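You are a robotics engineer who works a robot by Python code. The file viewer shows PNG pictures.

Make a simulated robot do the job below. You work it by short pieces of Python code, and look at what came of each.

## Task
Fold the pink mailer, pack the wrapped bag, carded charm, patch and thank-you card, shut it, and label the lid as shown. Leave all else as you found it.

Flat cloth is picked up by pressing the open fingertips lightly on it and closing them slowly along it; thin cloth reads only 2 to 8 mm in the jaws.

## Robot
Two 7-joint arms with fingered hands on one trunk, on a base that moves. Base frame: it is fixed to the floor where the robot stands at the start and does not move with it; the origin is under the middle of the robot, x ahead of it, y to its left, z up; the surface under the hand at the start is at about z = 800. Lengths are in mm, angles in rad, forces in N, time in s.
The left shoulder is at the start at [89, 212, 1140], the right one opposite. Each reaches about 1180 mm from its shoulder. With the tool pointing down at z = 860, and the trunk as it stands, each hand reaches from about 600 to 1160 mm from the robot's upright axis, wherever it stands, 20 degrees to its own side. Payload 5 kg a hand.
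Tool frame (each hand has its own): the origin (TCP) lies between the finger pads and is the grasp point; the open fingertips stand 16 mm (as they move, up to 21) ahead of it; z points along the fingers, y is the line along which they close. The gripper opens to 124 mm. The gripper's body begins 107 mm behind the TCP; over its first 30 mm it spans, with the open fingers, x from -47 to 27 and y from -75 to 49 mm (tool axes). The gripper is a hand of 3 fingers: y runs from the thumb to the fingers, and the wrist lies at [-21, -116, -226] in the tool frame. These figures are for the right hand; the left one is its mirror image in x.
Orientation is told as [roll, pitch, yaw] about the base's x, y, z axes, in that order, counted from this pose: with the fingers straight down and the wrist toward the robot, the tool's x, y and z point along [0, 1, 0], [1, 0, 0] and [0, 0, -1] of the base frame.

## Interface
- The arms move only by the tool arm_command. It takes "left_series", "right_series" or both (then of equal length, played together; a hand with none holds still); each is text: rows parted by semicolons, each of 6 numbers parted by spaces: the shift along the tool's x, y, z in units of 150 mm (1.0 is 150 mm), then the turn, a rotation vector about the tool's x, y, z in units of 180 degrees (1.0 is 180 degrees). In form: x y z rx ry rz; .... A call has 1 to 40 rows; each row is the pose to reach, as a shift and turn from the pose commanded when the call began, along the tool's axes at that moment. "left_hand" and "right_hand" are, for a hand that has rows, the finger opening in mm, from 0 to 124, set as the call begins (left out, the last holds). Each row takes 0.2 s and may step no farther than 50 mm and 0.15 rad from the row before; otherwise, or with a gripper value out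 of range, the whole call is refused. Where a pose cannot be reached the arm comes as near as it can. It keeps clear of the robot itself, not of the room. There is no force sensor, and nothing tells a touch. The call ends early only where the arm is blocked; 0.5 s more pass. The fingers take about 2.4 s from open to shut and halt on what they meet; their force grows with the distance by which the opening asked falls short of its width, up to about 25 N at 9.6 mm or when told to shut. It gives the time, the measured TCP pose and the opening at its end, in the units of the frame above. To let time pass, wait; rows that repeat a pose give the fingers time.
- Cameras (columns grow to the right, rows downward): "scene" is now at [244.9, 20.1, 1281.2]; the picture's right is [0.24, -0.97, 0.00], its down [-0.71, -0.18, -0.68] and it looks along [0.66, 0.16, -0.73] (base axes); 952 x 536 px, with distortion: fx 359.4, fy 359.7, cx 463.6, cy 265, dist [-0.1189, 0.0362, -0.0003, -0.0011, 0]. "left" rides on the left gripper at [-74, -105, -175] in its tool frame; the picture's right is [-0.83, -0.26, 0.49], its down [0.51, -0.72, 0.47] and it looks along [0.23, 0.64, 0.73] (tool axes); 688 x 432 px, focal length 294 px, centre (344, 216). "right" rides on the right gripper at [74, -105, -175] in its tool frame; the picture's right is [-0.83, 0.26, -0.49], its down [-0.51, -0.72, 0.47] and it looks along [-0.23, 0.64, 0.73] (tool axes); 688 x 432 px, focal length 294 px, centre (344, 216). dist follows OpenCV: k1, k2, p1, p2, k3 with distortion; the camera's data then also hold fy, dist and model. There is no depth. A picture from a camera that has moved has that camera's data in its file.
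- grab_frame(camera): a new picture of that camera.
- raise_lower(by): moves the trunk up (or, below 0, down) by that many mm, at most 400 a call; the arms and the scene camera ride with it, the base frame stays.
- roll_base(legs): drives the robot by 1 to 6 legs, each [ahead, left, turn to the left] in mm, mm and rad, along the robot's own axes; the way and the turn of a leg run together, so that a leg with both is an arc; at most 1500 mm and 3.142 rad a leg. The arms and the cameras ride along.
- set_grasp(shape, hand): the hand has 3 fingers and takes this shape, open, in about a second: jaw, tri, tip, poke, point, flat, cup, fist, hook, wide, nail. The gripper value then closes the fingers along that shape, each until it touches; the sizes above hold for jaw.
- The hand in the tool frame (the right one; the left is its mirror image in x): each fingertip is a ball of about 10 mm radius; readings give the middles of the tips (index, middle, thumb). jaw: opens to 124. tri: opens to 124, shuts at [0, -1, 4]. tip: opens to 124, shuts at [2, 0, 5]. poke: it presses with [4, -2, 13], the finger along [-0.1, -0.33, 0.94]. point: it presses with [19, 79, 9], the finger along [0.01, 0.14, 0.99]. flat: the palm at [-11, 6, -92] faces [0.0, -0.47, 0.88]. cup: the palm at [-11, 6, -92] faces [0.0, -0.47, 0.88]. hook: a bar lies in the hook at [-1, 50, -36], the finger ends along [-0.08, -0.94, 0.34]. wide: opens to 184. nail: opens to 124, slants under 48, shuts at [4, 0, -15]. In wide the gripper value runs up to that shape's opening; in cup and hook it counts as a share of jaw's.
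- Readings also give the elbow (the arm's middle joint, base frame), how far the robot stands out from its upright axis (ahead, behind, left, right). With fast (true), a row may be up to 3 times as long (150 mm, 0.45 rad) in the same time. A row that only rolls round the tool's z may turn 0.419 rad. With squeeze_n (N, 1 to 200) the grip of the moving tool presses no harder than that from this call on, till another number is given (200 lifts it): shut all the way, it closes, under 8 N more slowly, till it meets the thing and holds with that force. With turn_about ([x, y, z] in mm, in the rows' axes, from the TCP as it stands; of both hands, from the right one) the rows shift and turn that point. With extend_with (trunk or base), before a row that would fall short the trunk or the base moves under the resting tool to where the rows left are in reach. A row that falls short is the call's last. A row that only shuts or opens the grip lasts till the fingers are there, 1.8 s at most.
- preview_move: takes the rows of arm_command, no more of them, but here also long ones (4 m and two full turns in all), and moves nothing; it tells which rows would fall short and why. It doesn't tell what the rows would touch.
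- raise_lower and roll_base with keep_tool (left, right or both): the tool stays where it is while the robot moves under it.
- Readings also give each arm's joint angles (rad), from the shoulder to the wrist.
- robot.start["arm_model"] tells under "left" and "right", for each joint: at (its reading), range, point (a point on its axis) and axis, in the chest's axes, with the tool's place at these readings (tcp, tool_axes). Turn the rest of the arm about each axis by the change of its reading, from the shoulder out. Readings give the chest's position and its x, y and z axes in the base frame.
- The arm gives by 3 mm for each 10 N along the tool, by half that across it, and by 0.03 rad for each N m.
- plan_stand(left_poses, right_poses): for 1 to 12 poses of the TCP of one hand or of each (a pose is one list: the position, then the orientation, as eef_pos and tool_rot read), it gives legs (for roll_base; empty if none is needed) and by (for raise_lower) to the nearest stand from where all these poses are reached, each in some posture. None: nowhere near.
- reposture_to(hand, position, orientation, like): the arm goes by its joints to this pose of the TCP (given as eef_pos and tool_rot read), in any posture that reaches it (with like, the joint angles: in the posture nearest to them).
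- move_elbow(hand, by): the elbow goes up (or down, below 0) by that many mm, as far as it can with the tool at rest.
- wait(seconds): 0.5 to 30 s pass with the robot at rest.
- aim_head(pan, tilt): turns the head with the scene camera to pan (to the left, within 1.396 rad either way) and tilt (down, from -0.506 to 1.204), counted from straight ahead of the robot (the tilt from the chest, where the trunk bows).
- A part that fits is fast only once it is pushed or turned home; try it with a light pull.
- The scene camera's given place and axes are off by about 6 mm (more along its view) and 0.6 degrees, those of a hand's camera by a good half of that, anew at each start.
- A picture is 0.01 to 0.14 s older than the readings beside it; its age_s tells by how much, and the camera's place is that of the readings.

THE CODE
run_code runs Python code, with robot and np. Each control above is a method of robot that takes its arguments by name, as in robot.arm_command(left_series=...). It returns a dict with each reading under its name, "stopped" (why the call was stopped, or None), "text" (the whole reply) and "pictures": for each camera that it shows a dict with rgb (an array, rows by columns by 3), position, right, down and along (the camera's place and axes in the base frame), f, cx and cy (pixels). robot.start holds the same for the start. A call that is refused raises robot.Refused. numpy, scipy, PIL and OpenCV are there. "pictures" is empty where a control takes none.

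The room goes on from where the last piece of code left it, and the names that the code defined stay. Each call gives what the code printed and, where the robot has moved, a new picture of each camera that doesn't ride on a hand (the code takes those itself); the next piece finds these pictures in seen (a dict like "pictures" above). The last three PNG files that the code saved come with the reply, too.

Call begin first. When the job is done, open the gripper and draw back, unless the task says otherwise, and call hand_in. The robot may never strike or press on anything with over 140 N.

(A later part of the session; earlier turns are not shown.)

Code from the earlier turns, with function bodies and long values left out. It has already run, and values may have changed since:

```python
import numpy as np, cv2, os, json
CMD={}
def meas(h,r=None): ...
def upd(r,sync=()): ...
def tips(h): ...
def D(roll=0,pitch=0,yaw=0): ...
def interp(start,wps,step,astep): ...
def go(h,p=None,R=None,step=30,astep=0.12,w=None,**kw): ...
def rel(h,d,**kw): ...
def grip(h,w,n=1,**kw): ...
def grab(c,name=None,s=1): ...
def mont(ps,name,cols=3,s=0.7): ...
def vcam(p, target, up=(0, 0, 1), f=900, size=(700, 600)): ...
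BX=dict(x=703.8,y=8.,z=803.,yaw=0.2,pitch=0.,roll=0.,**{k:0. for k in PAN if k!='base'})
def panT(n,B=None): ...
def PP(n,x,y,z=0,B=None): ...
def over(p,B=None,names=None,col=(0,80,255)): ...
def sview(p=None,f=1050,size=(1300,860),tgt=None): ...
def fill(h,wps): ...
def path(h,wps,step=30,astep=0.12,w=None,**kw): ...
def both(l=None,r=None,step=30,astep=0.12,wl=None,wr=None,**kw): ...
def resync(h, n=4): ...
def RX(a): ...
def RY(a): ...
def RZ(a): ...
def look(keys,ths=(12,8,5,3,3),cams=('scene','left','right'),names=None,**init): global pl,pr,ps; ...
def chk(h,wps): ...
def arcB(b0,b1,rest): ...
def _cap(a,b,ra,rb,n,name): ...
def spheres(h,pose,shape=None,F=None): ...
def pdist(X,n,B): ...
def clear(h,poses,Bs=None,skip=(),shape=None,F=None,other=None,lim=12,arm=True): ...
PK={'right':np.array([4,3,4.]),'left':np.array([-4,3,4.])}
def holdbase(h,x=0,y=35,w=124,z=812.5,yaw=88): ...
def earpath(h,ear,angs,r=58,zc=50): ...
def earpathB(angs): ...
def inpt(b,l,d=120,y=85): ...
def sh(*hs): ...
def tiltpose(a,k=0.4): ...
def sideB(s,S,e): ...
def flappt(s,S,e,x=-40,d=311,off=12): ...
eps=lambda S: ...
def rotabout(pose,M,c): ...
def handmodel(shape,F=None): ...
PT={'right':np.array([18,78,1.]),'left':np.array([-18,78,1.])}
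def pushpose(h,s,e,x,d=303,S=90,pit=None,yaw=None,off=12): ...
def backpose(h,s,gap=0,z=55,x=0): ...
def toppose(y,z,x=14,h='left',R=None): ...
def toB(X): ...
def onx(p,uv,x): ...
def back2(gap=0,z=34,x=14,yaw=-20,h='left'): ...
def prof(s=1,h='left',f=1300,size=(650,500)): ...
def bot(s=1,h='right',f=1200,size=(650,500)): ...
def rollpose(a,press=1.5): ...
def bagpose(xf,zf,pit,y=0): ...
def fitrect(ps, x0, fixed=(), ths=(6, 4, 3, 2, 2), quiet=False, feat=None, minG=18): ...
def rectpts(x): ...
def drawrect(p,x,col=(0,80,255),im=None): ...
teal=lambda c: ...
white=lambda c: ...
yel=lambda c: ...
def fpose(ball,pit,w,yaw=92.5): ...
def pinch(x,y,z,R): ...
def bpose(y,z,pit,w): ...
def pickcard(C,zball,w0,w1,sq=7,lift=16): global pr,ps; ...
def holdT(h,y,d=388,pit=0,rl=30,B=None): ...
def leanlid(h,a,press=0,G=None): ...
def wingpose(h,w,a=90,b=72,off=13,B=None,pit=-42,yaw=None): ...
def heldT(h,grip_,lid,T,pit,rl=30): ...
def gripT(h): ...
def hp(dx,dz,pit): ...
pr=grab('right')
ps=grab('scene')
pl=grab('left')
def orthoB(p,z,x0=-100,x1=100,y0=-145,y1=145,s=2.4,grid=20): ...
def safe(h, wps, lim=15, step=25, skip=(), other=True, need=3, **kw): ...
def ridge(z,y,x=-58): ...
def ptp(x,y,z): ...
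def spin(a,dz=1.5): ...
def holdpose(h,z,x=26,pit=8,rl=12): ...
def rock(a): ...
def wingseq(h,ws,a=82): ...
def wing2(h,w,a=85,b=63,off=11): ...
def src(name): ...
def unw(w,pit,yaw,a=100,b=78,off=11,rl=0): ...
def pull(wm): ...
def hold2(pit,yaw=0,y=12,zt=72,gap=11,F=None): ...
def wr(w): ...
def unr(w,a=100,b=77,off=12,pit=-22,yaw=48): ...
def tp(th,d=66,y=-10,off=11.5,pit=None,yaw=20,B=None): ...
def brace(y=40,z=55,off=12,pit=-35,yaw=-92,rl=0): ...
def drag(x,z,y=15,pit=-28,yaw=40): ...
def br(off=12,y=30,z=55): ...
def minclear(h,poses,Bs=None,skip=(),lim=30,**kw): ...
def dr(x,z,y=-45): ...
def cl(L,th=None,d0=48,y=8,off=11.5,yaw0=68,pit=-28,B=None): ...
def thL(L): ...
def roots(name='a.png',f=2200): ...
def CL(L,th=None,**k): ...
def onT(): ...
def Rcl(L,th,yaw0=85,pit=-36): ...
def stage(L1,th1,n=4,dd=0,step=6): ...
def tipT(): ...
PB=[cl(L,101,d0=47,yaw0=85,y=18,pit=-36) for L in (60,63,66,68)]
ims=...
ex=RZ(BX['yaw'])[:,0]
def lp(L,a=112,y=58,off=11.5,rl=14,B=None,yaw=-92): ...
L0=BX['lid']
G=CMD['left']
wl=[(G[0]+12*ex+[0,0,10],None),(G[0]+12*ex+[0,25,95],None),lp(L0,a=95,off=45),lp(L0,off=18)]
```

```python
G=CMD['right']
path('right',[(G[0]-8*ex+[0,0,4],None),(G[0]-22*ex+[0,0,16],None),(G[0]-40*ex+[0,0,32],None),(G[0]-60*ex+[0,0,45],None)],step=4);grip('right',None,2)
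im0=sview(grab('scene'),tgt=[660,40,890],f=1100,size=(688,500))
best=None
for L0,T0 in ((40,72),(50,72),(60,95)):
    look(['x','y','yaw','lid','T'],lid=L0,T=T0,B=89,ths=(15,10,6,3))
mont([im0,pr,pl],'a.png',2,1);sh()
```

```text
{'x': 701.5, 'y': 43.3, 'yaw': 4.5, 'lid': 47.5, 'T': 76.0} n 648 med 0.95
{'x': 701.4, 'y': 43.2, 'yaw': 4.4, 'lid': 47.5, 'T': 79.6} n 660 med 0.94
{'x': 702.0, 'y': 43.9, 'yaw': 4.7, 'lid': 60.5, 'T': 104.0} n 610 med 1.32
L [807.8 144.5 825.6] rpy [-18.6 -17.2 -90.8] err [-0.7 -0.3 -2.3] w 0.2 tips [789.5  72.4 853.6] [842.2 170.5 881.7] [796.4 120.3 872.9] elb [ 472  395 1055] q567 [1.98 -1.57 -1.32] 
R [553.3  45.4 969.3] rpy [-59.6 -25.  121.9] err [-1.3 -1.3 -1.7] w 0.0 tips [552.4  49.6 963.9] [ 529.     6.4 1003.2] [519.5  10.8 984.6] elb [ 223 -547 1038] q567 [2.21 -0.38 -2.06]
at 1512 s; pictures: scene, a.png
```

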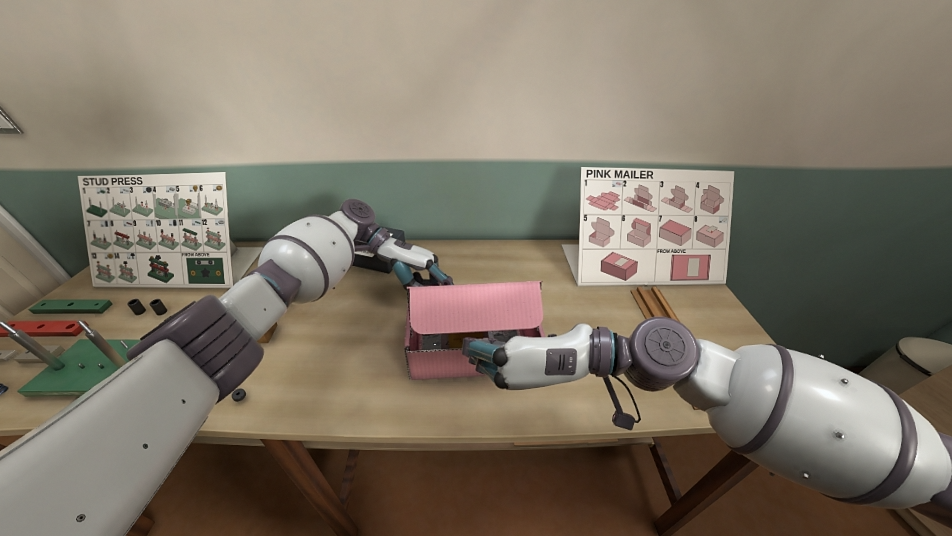

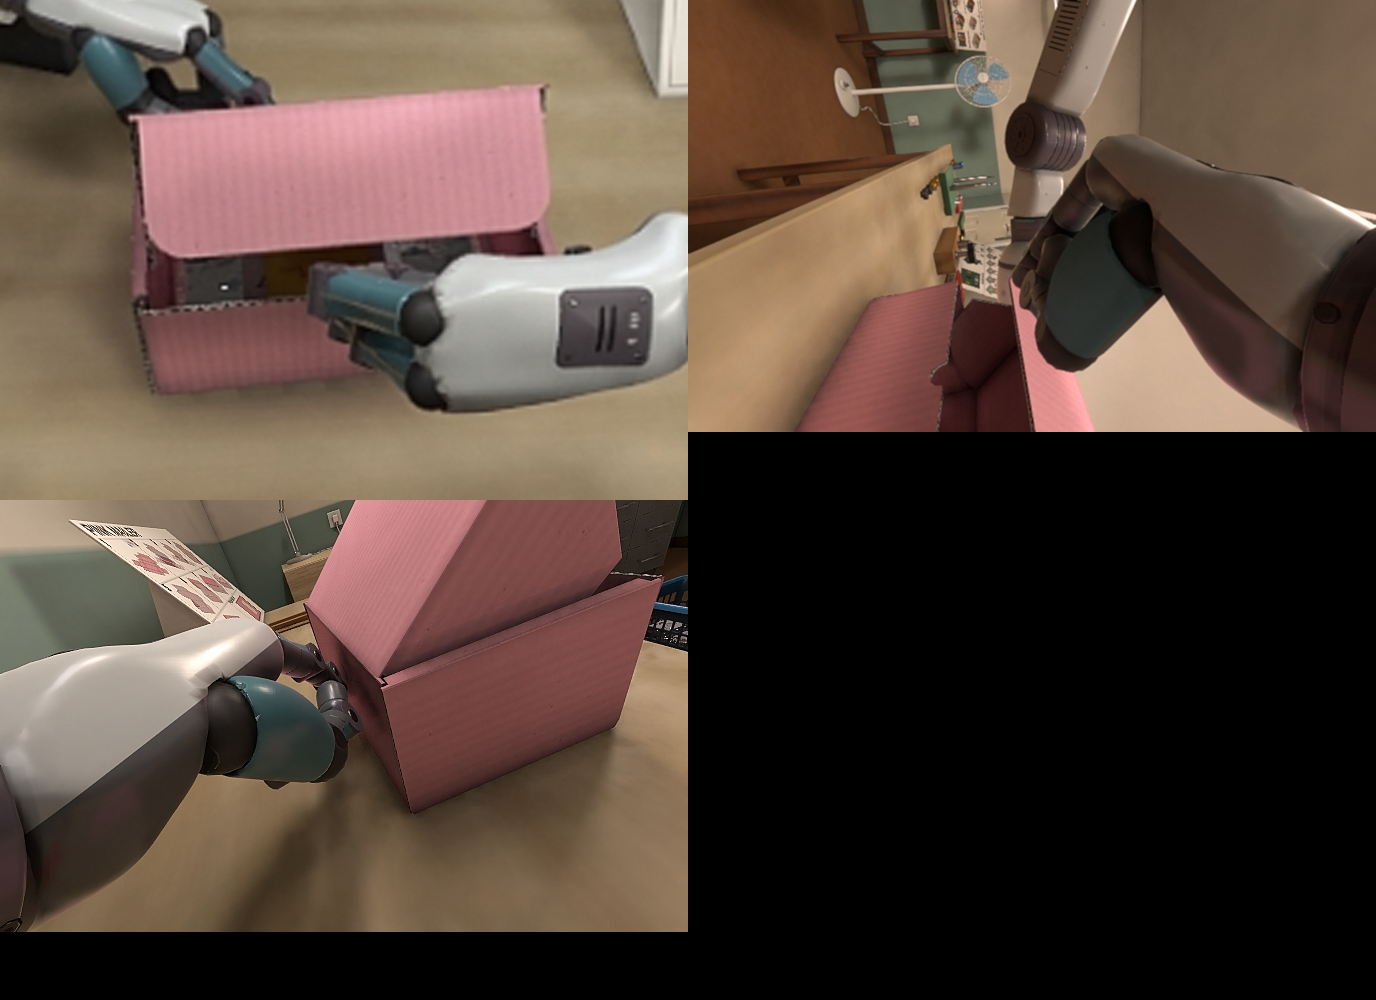

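```python
look(['x','y','yaw','B','lid','T'],lid=47,T=75,ths=(12,8,5,3))
L0=BX['lid'];G=CMD['left']
def LP(L,**k): return lp(L,**dict(dict(a=72,y=30,rl=20),**k))
wl=[(G[0]+12*ex+[0,0,10],None),(G[0]+14*ex+[0,10,80],None),LP(L0,off=40),LP(L0,off=17)]
clear('left',[LP(L) for L in (47,63,75,90)],[dict(BX,lid=L,T=95) for L in (47,63,75,90)],skip=[('i0','lid')],other=CMD['right'],lim=22)
safe('left',wl,step=15,need=2,lim=20);resync('left',3)
path('left',[LP(L0,off=12),LP(51),LP(55)],step=3);grip('left',None,1)
look(['x','y','yaw','B','lid','T'],lid=54,ths=(10,8,5,3));print(tipT());sh()
mont([over(sview(ps,tgt=[660,40,890],f=1100,size=(688,500))),over(pr),over(pl)],'a.png',2,1)
```

```text
{'x': 701.8, 'y': 43.5, 'yaw': 4.3, 'B': 89.6, 'lid': 46.7, 'T': 80.1} n 613 med 0.85
left clear: m0/lid 7@3, m0/WL 8@3, m1/lid 9@3, m0/tL 9@3, m0/IL 9@3, m0/SL 14@3, m0/eBL 15@3, t0/lid 17@0, m1/WL 17@3, t1/IL 18@3, t1/tL 18@3, t1/lid 18@3 of 4
left clear: i0/lid 6@16, i0/B 7@0, t0/B 15@0 of 17
{'x': 699.8, 'y': 43.4, 'yaw': 4.3, 'B': 89.3, 'lid': 50.4, 'T': 79.4} n 707 med 0.91
[-98.6 145.1]
L [731.7 151.3 924.2] rpy [-20.9 -15.9 -81.8] err [-0.7  0.7 -0.3] w 118.9 tips [723.5  77.2 951.8] [764.2 181.1 979.6] [725.9 125.  971.4] elb [ 410  522 1050] q567 [2.00 -1.38 -0.86] 
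R [554.3  46.3 969. ] rpy [-59.6 -25.  121.9] err [-0.3 -0.4 -2. ] w 0.0 tips [553.4  50.5 963.6] [ 530.     7.3 1002.9] [520.6  11.7 984.3] elb [ 222 -544 1037] q567 [2.21 -0.38 -2.06]
at 1518 s; pictures: scene, a.png
```

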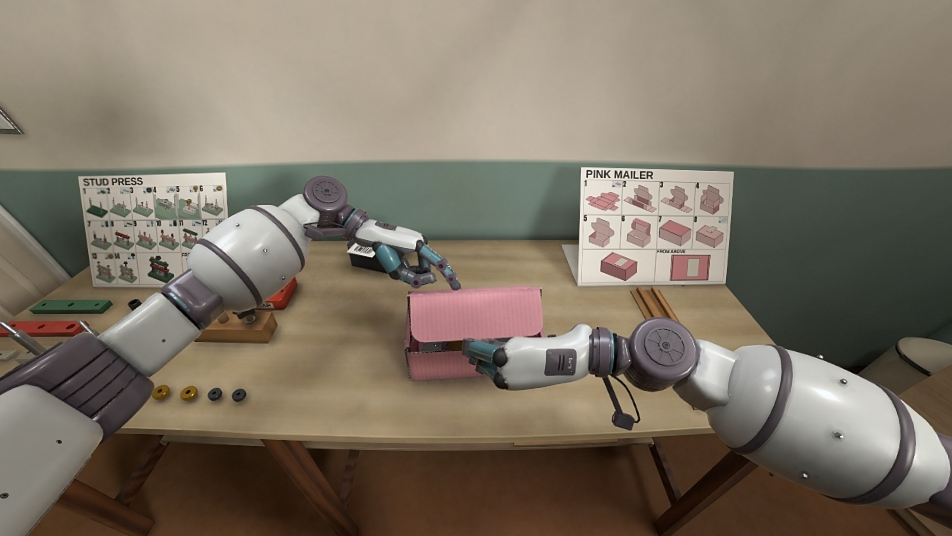

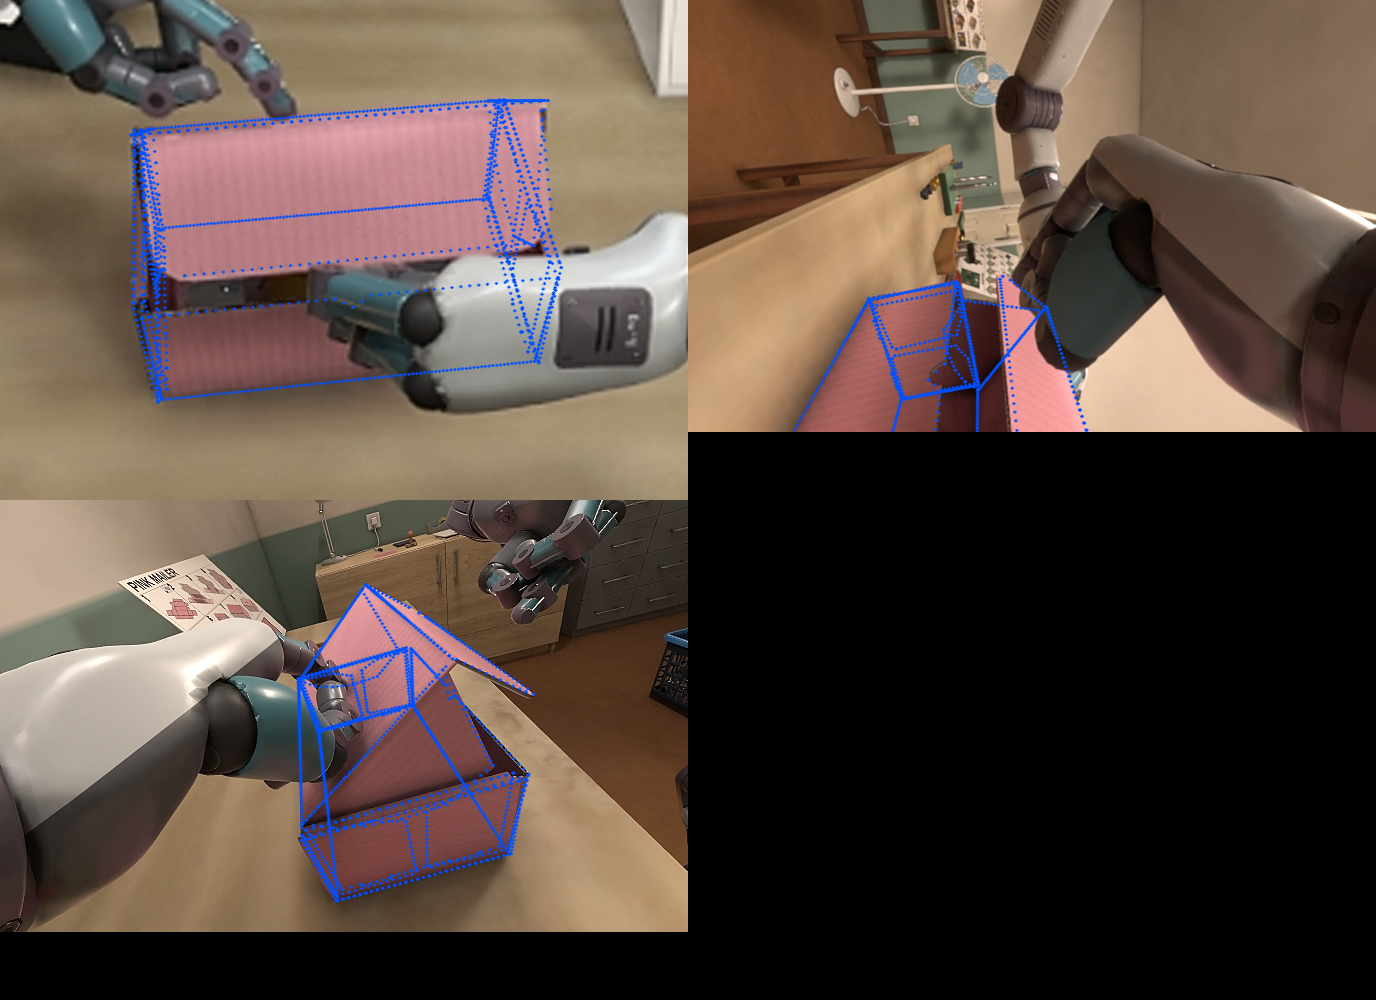

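```python
def onL():
    R_,t_=panT('lid');return R_.T@(tips('left')[0]-t_)-[175,0,0]
def stage2(L1,th1,n=4,dd=0,step=5,right=True,fit=True):
    L0,th0=BX['lid'],BX['T'];loc=onT()+[326.5,0,0];ll=onL()+[175,0,0]
    p0,R0=CMD['right'];X0=PP('T',*loc);Y0=PP('lid',*ll);W=[];V=[]
    for t in np.linspace(0,1,n+1)[1:]:
        B=dict(BX,lid=L0+(L1-L0)*t,T=th0+(th1-th0)*t)
        W.append((p0+PP('T',loc[0]+dd*t,loc[1],loc[2],B)-X0,R0));V.append((CMD['left'][0]+PP('lid',*ll,B)-Y0,None))
    both(V,W if right else None,step=step);grip('left',None,1)
    if fit:
        look(['x','y','yaw','lid','T'],lid=L1,T=th1,ths=(12,8,5,3));look(['x','y','yaw','B','lid','T'],ths=(5,3))
        print('  onT',onT(),'onL',onL(),'tip',tipT(),'fing',toB(tips('right')[0]))
Rq=CMD['right'][1]
def RT(d,off,y=16): return (PP('T',326.5+d,y,-off)-Rq@PK['right'],Rq)
safe('right',[RT(52,30),RT(50,12)],step=6,need=-1)
stage2(54,90)
ims=[pl,pr]
stage2(56,101);ims+=[over(pl),sview(ps,tgt=[660,40,890],f=1100,size=(688,432))]
mont(ims,'a.png',2,1)
```

```text
right clear: i0/T 1@6, t1/T 14@6 of 7
{'x': 698.4, 'y': 41.5, 'yaw': 4.9, 'lid': 55.5, 'T': 90.2} n 615 med 0.98
{'x': 697.7, 'y': 41.8, 'yaw': 4.8, 'B': 89.0, 'lid': 55.8, 'T': 90.3} n 606 med 0.96
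  onT [44.3 16.8 -9.9] onL [ 70.9  34.2 -11. ] tip [-90.  119.7] fing [-78.   16.8 154.2]
{'x': 701.3, 'y': 41.8, 'yaw': 4.7, 'lid': 57.0, 'T': 96.2} n 613 med 1.08
{'x': 702.3, 'y': 42.1, 'yaw': 4.8, 'B': 89.9, 'lid': 55.9, 'T': 95.6} n 592 med 1.07
  onT [ 44.6  16.5 -10.6] onL [ 73.1  33.1 -10.2] tip [-85.7 112.8] fing [-78.3  16.5 148.5]
at 1525 s; pictures: scene, a.png
```

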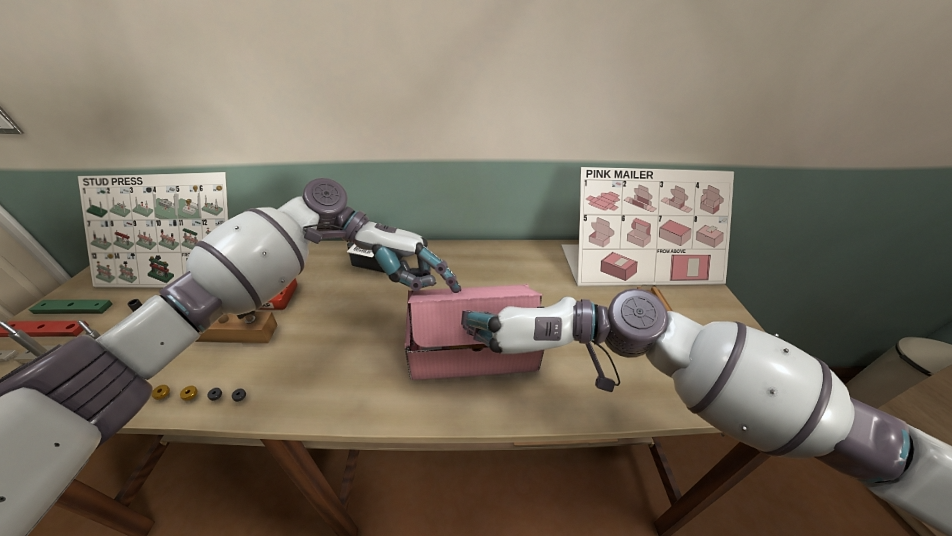

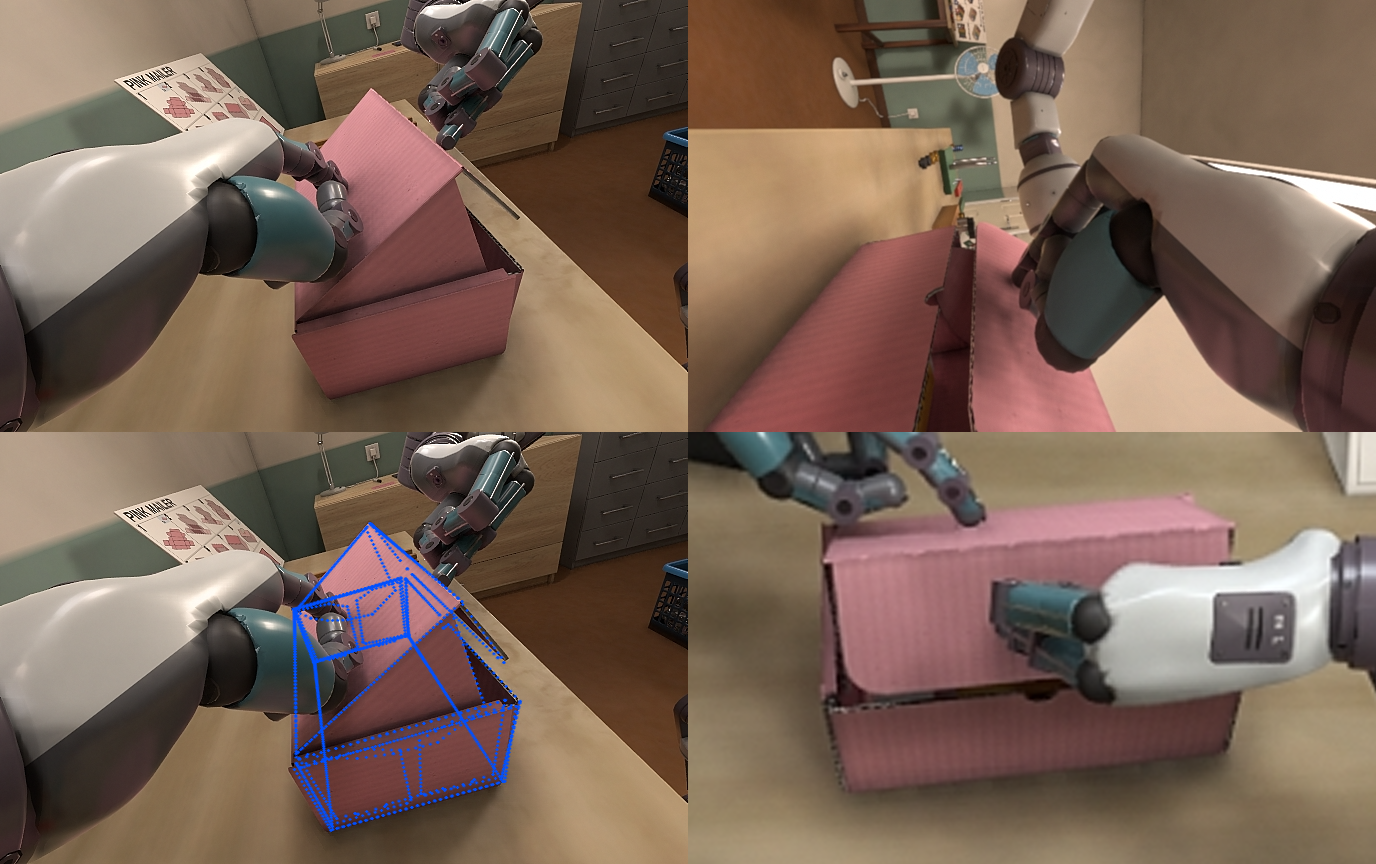

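```python
ims=[]
for i in range(3):
    t=tipT()
    if t[0]>-78.5 or t[1]<101: break
    stage2(BX['lid']+0.5,BX['T']+min(8,(-76-t[0])/1.2),n=3,step=3)
ims+=[pl,over(pl),sview(ps,tgt=[660,40,890],f=1100,size=(688,432)),pr]
mont(ims,'a.png',2,1)
```

```text
{'x': 707.6, 'y': 42.5, 'yaw': 5.5, 'lid': 58.2, 'T': 100.4} n 641 med 0.88
{'x': 706.7, 'y': 42.2, 'yaw': 5.5, 'B': 89.2, 'lid': 59.0, 'T': 100.6} n 569 med 0.73
  onT [ 43.4  16.8 -13.1] onL [76.3 33.4 -9.9] tip [-78.6 103.3] fing [-77.7  16.8 141.7]
{'x': 707.8, 'y': 42.9, 'yaw': 5.1, 'lid': 59.6, 'T': 98.8} n 574 med 0.74
{'x': 708.7, 'y': 43.1, 'yaw': 5.3, 'B': 89.8, 'lid': 59.1, 'T': 98.2} n 639 med 0.69
  onT [ 44.7  15.9 -12.5] onL [78.3 33.2 -9.4] tip [-82.7 102.7] fing [-80.6  15.9 139.6]
{'x': 710.3, 'y': 42.8, 'yaw': 5.4, 'lid': 59.9, 'T': 99.4} n 584 med 1.02
{'x': 711.0, 'y': 43.1, 'yaw': 5.5, 'B': 90.4, 'lid': 59.2, 'T': 99.6} n 604 med 1.05
  onT [44.4 17.9 -9.3] onL [ 79.3  34.5 -10. ] tip [-82.2  99.9] fing [-78.4  17.9 136. ]
at 1530 s; pictures: scene, a.png
```

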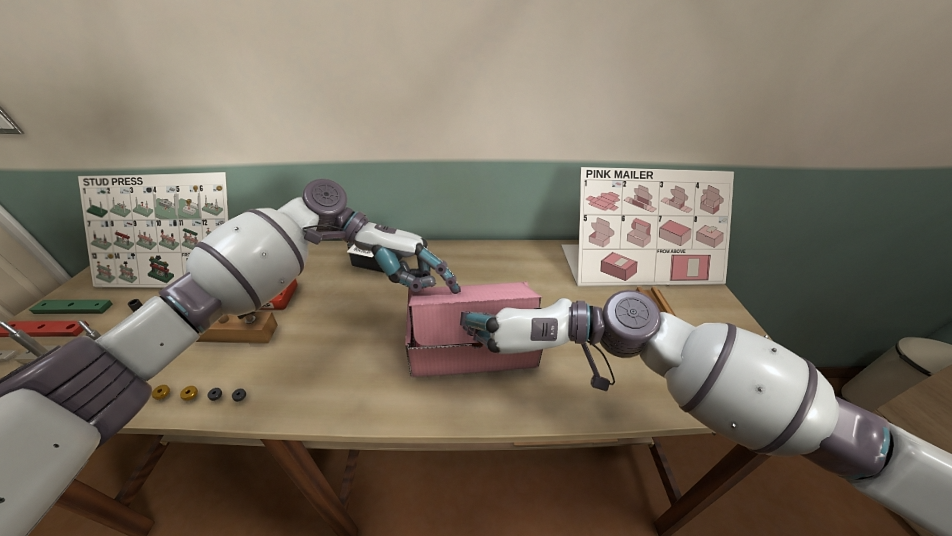

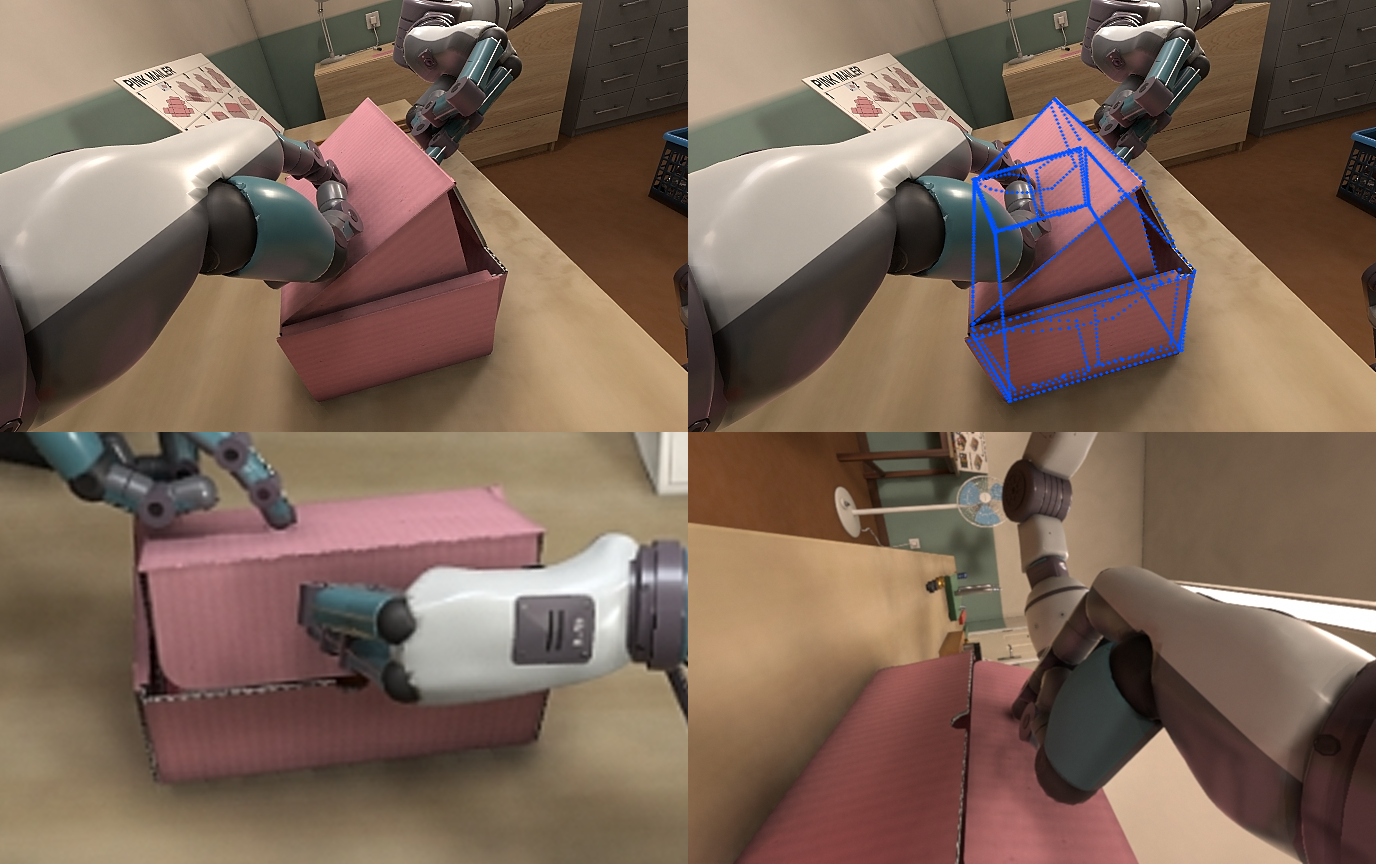

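```python
stage2(BX['lid'],105,n=4,dd=17,step=3)
v=vcam(pl,PP('base',-80,95,100),f=1100,size=(688,432))
mont([pl,v,sview(ps,tgt=[660,40,890],f=1100,size=(688,432)),pr],'a.png',2,1)
```

```text
{'x': 714.3, 'y': 42.8, 'yaw': 5.0, 'lid': 61.5, 'T': 97.1} n 564 med 0.94
{'x': 713.9, 'y': 42.8, 'yaw': 4.9, 'B': 90.2, 'lid': 61.8, 'T': 96.6} n 581 med 0.85
  onT [55.4 17.4 -4.4] onL [ 82.2  35.8 -10.8] tip [-85.5  94.8] fing [-80.8  17.4 118.8]
at 1532 s; pictures: scene, a.png
```

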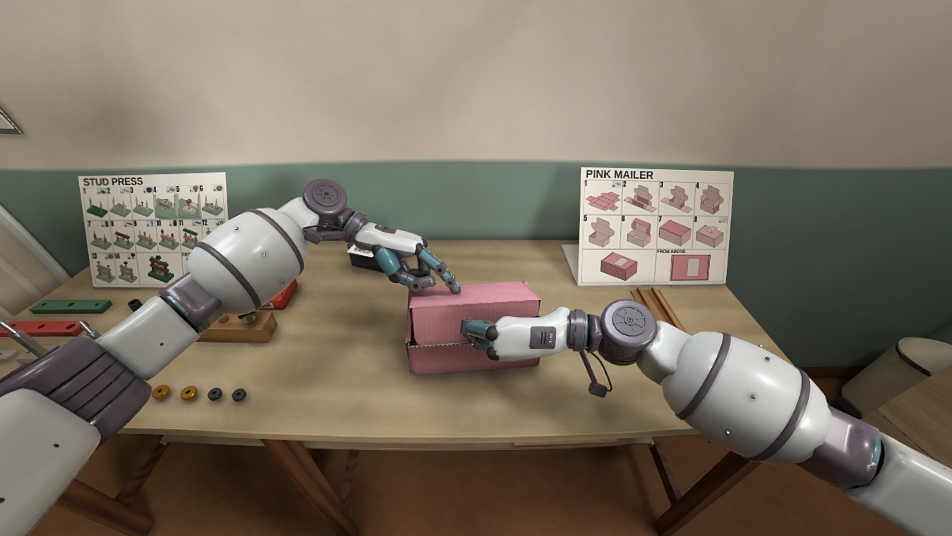

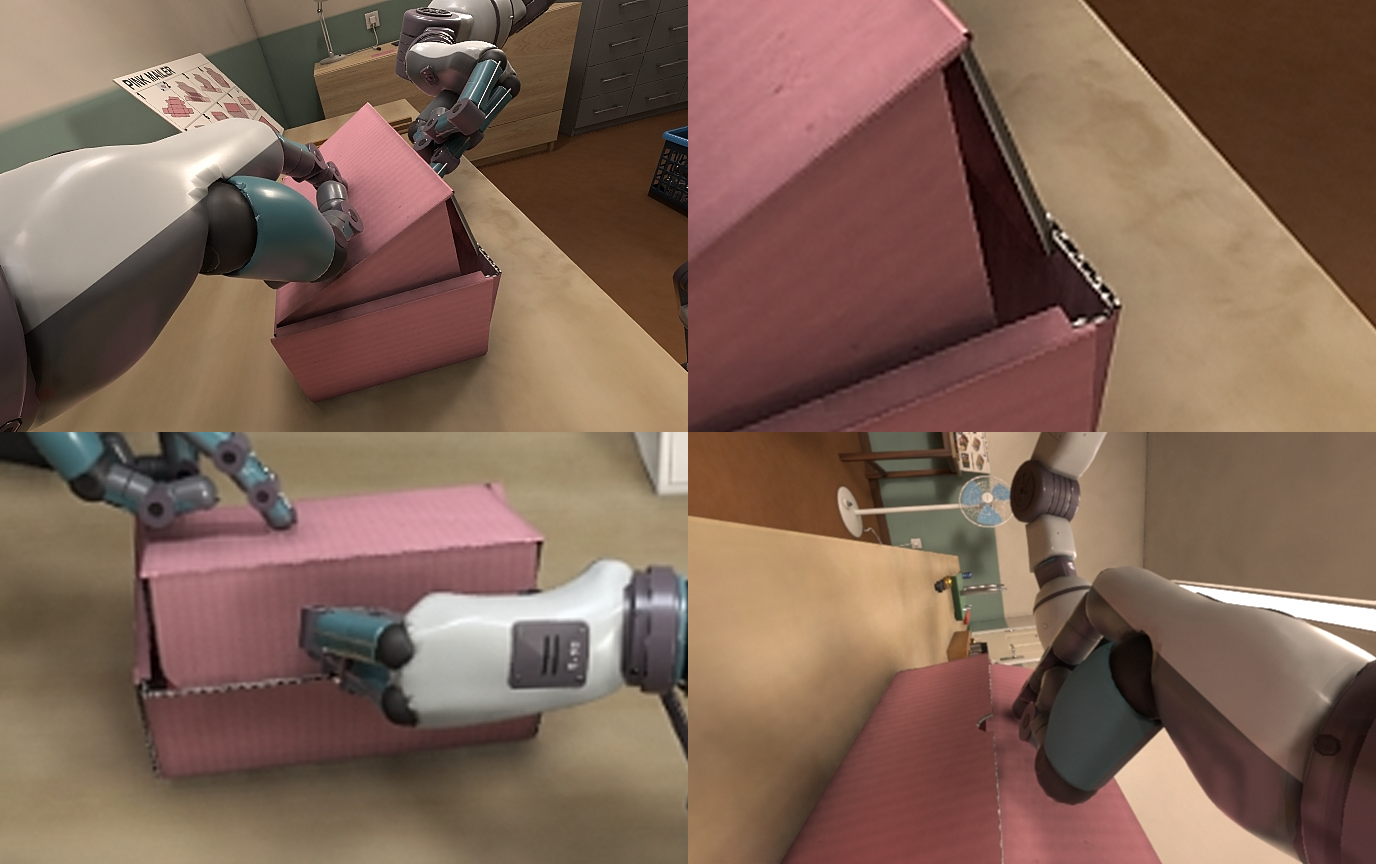

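```python
stage2(BX['lid']+9,97,n=5,step=3,right=False)
v=vcam(pl,PP('base',-80,95,100),f=1100,size=(688,432))
mont([pl,v,sview(ps,tgt=[660,40,890],f=1100,size=(688,432)),pr],'a.png',2,1);sh()
```

```text
{'x': 714.6, 'y': 43.4, 'yaw': 5.1, 'lid': 67.6, 'T': 96.1} n 531 med 0.71
{'x': 713.5, 'y': 43.1, 'yaw': 4.9, 'B': 89.5, 'lid': 68.4, 'T': 95.3} n 492 med 0.59
  onT [40.4 16.3 -6.8] onL [82.8 34.9 -8.7] tip [-84.9  78.2] fing [-80.3  16.3 117.6]
L [722.2 152.8 911.1] rpy [-21.  -16.2 -81.7] err [1.  3.1 2.7] w 0.0 tips [715.4  78.3 938.9] [754.7 182.8 966.3] [716.5 126.6 958.4] elb [ 406  530 1044] q567 [2.02 -1.36 -0.87] 
R [632.6  50.3 926.1] rpy [-59.6 -25.  121.9] err [-0.   0.9  0.9] w 0.0 tips [632.1  52.5 919.9] [608.2  11.3 960. ] [599.4  15.6 940.2] elb [ 254 -502  996] q567 [2.26 -0.51 -2.17]
at 1534 s; pictures: scene, a.png
```

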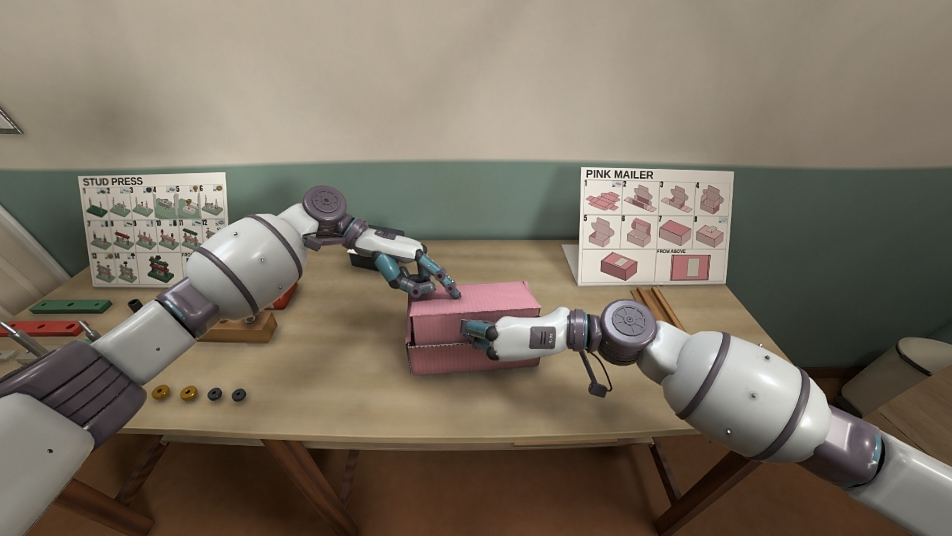

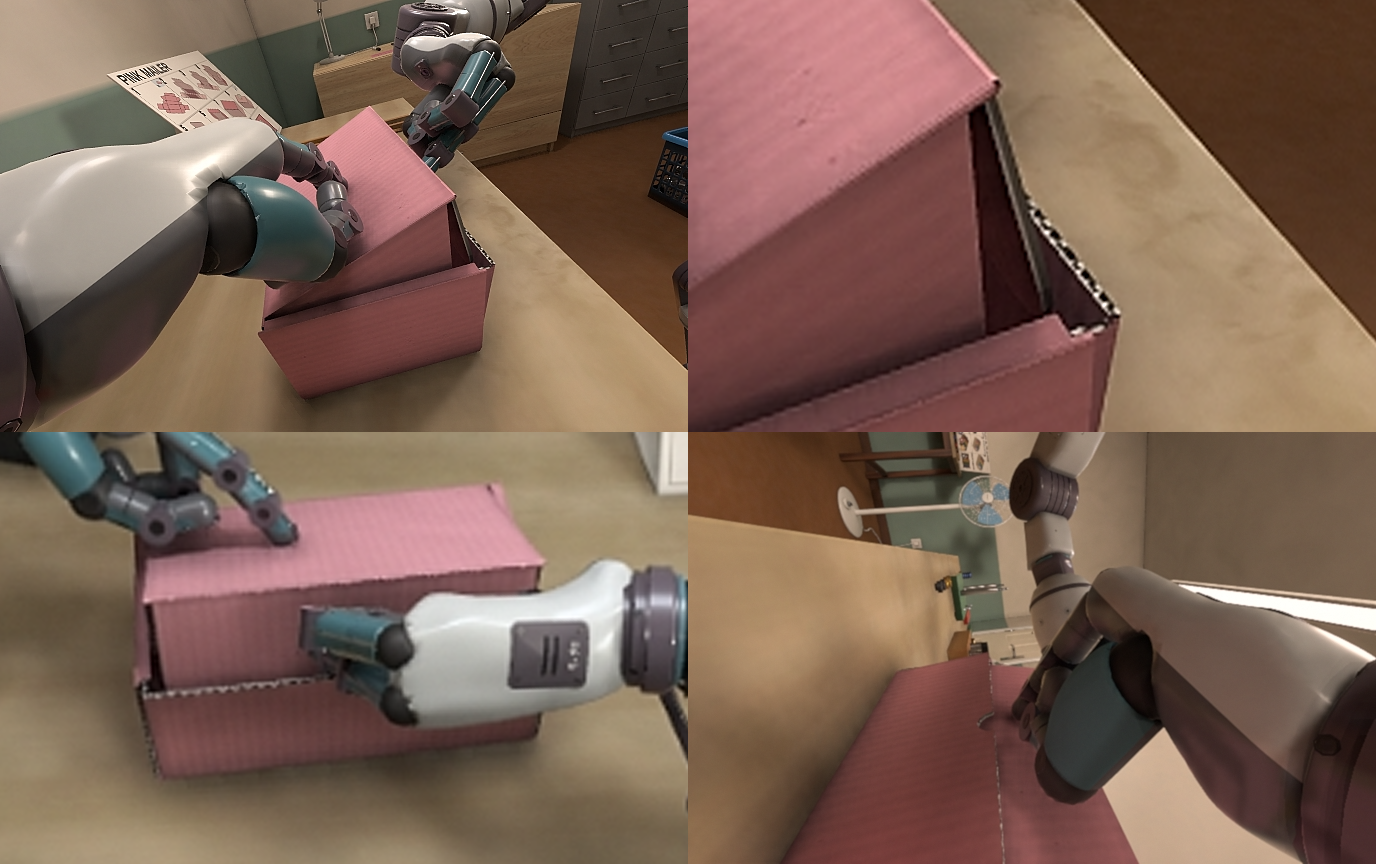

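```python
ex=RZ(BX['yaw'])[:,0];G=CMD['right']
path('right',[(G[0]-10*ex+[0,0,2],None),(G[0]-45*ex+[0,0,15],None)],step=6)
look(['x','y','yaw','lid','T'],ths=(8,5,3));a0=vcam(pl,PP('base',-80,95,100),f=1100,size=(688,432))
def lidgo(L1,rl1=None,n=5,step=3,da=0):
    L0=BX['lid'];ll=onL()+[175,0,0];Y0=PP('lid',*ll);p0,R0=CMD['left'];ball=p0+R0@PT['left'];V=[];Rb=RZ(BX['yaw'])
    for t in np.linspace(0,1,n+1)[1:]:
        R=Rb@RY((rl1 or 0)*t)@Rb.T@R0
        V.append((ball+PP('lid',ll[0]+da*t,ll[1],ll[2],dict(BX,lid=L0+(L1-L0)*t))-Y0-R@PT['left'],R))
    path('left',V,step=step);grip('left',None,1)
    look(['x','y','yaw','lid'],lid=L1,T=np.interp(L1,[68,90],[98,90]),ths=(10,6,3));look(['x','y','yaw','B','lid'],ths=(5,3));print('onL',onL(),meas('left')[0]-CMD['left'][0])
lidgo(80,rl1=-8,n=6)
mont([a0,vcam(pl,PP('base',-80,95,100),f=1100,size=(688,432)),sview(ps,tgt=[660,40,890],f=1100,size=(688,432)),over(pl)],'a.png',2,1)
```

```text
{'x': 712.7, 'y': 43.5, 'yaw': 4.6, 'lid': 69.1, 'T': 97.3} n 576 med 0.89
{'x': 713.1, 'y': 43.1, 'yaw': 4.8, 'lid': 80.5} n 652 med 0.81
{'x': 714.5, 'y': 43.5, 'yaw': 4.8, 'B': 90.4, 'lid': 79.5} n 610 med 0.82
onL [83.7 34.9 -7.9] [-1.5  2.   1. ]
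at 1539 s; pictures: scene, a.png
```

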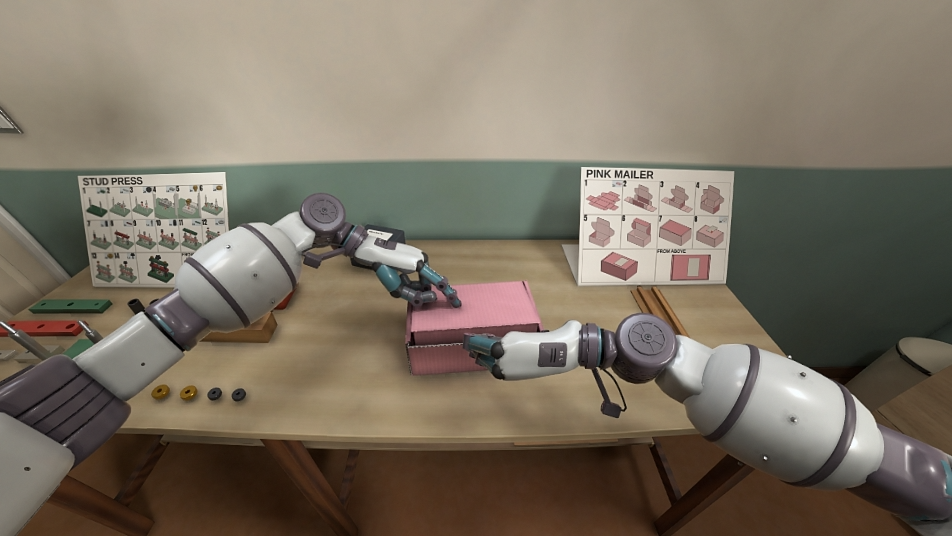

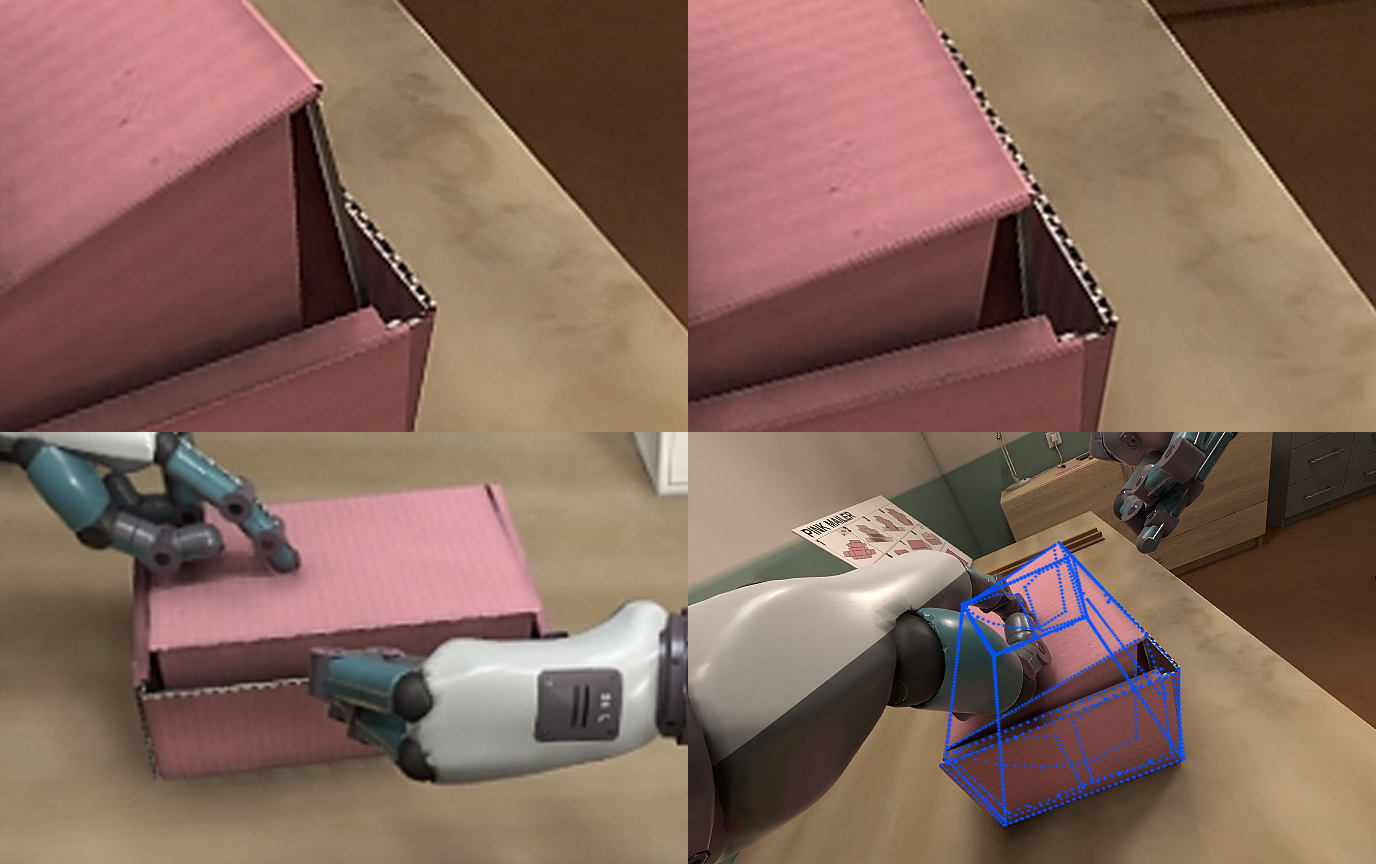

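```python
lidgo(86,rl1=-4,n=4)
lidgo(91-(BX['B']-90),rl1=-2,n=4)
mont([vcam(pl,PP('base',-80,95,100),f=1100,size=(688,432)),pr,sview(ps,tgt=[690,40,880],f=1100,size=(688,432)),over(pl)],'a.png',2,1);sh()
```

```text
{'x': 714.4, 'y': 44.3, 'yaw': 5.0, 'lid': 85.5} n 673 med 0.7
{'x': 715.8, 'y': 44.5, 'yaw': 5.1, 'B': 91.3, 'lid': 84.6} n 669 med 0.69
onL [82.7 32.9 -8.7] [0.9 1.5 2.2]
{'x': 716.0, 'y': 44.9, 'yaw': 5.1, 'lid': 90.0} n 693 med 0.77
{'x': 714.7, 'y': 44.6, 'yaw': 5.0, 'B': 90.5, 'lid': 90.8} n 699 med 0.75
onL [83.2 32.3 -7.7] [-0.4  1.8  1.2]
L [718.2 151.3 882.3] rpy [ -6.6 -16.2 -85.9] err [-0.4  1.8  1.2] w 119.0 tips [705.1  76.2 905.6] [736.6 179.8 944.4] [701.4 124.1 926.2] elb [ 374  555 1028] q567 [1.89 -1.20 -0.98] 
R [588.8  45.6 940.5] rpy [-59.6 -25.  121.9] err [0.9 0.1 0.3] w 0.0 tips [588.3  47.7 934.3] [564.4   6.6 974.4] [555.3  11.  956.2] elb [ 229 -527 1011] q567 [2.24 -0.45 -2.14]
at 1542 s; pictures: scene, a.png
```

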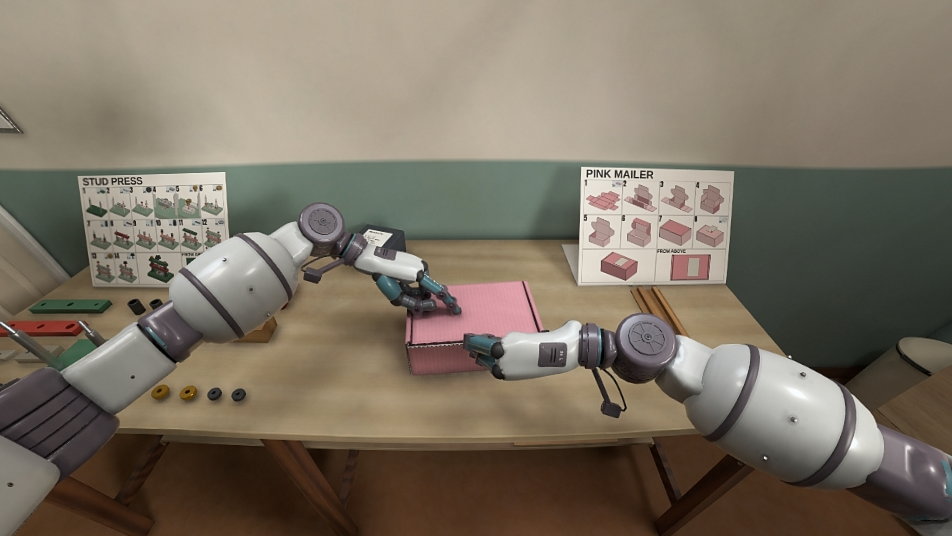

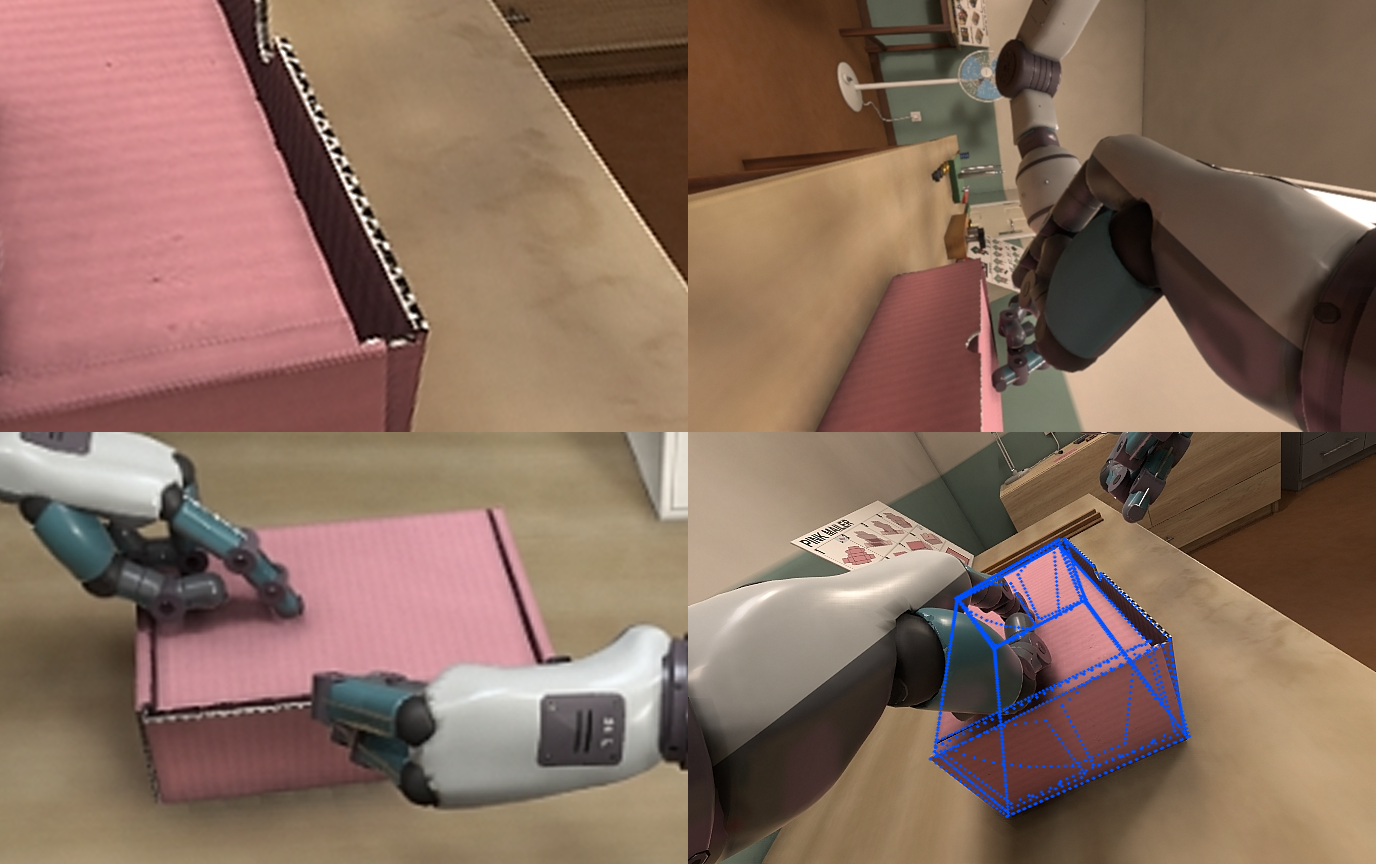

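```python
rel('left',[0,0,-2.5],step=2.5);grip('left',None,1)
look(['x','y','yaw','B','lid'],ths=(5,3));print(meas('left')[0]-CMD['left'][0]);a0=vcam(pl,PP('base',-60,110,100),f=1100,size=(688,432))
upd(robot.wait(seconds=10))
path('left',[(CMD['left'][0]+[0,0,8],None),(CMD['left'][0]+[0,0,30],None)],step=3)
upd(robot.wait(seconds=3))
look(['x','y','yaw','B','lid','F'],ths=(10,8,5,3))
mont([a0,vcam(pl,PP('base',-60,110,100),f=1100,size=(688,432)),sview(ps,tgt=[690,40,880],f=1100,size=(688,432)),over(pl)],'a.png',2,1)
```

```text
{'x': 714.0, 'y': 44.2, 'yaw': 5.0, 'B': 90.4, 'lid': 92.1} n 670 med 0.77
[-0.7  2.8  0. ]
{'x': 714.4, 'y': 44.5, 'yaw': 5.0, 'B': 90.2, 'lid': 91.1, 'F': 92.0} n 822 med 0.84
at 1558 s; pictures: scene, a.png
```

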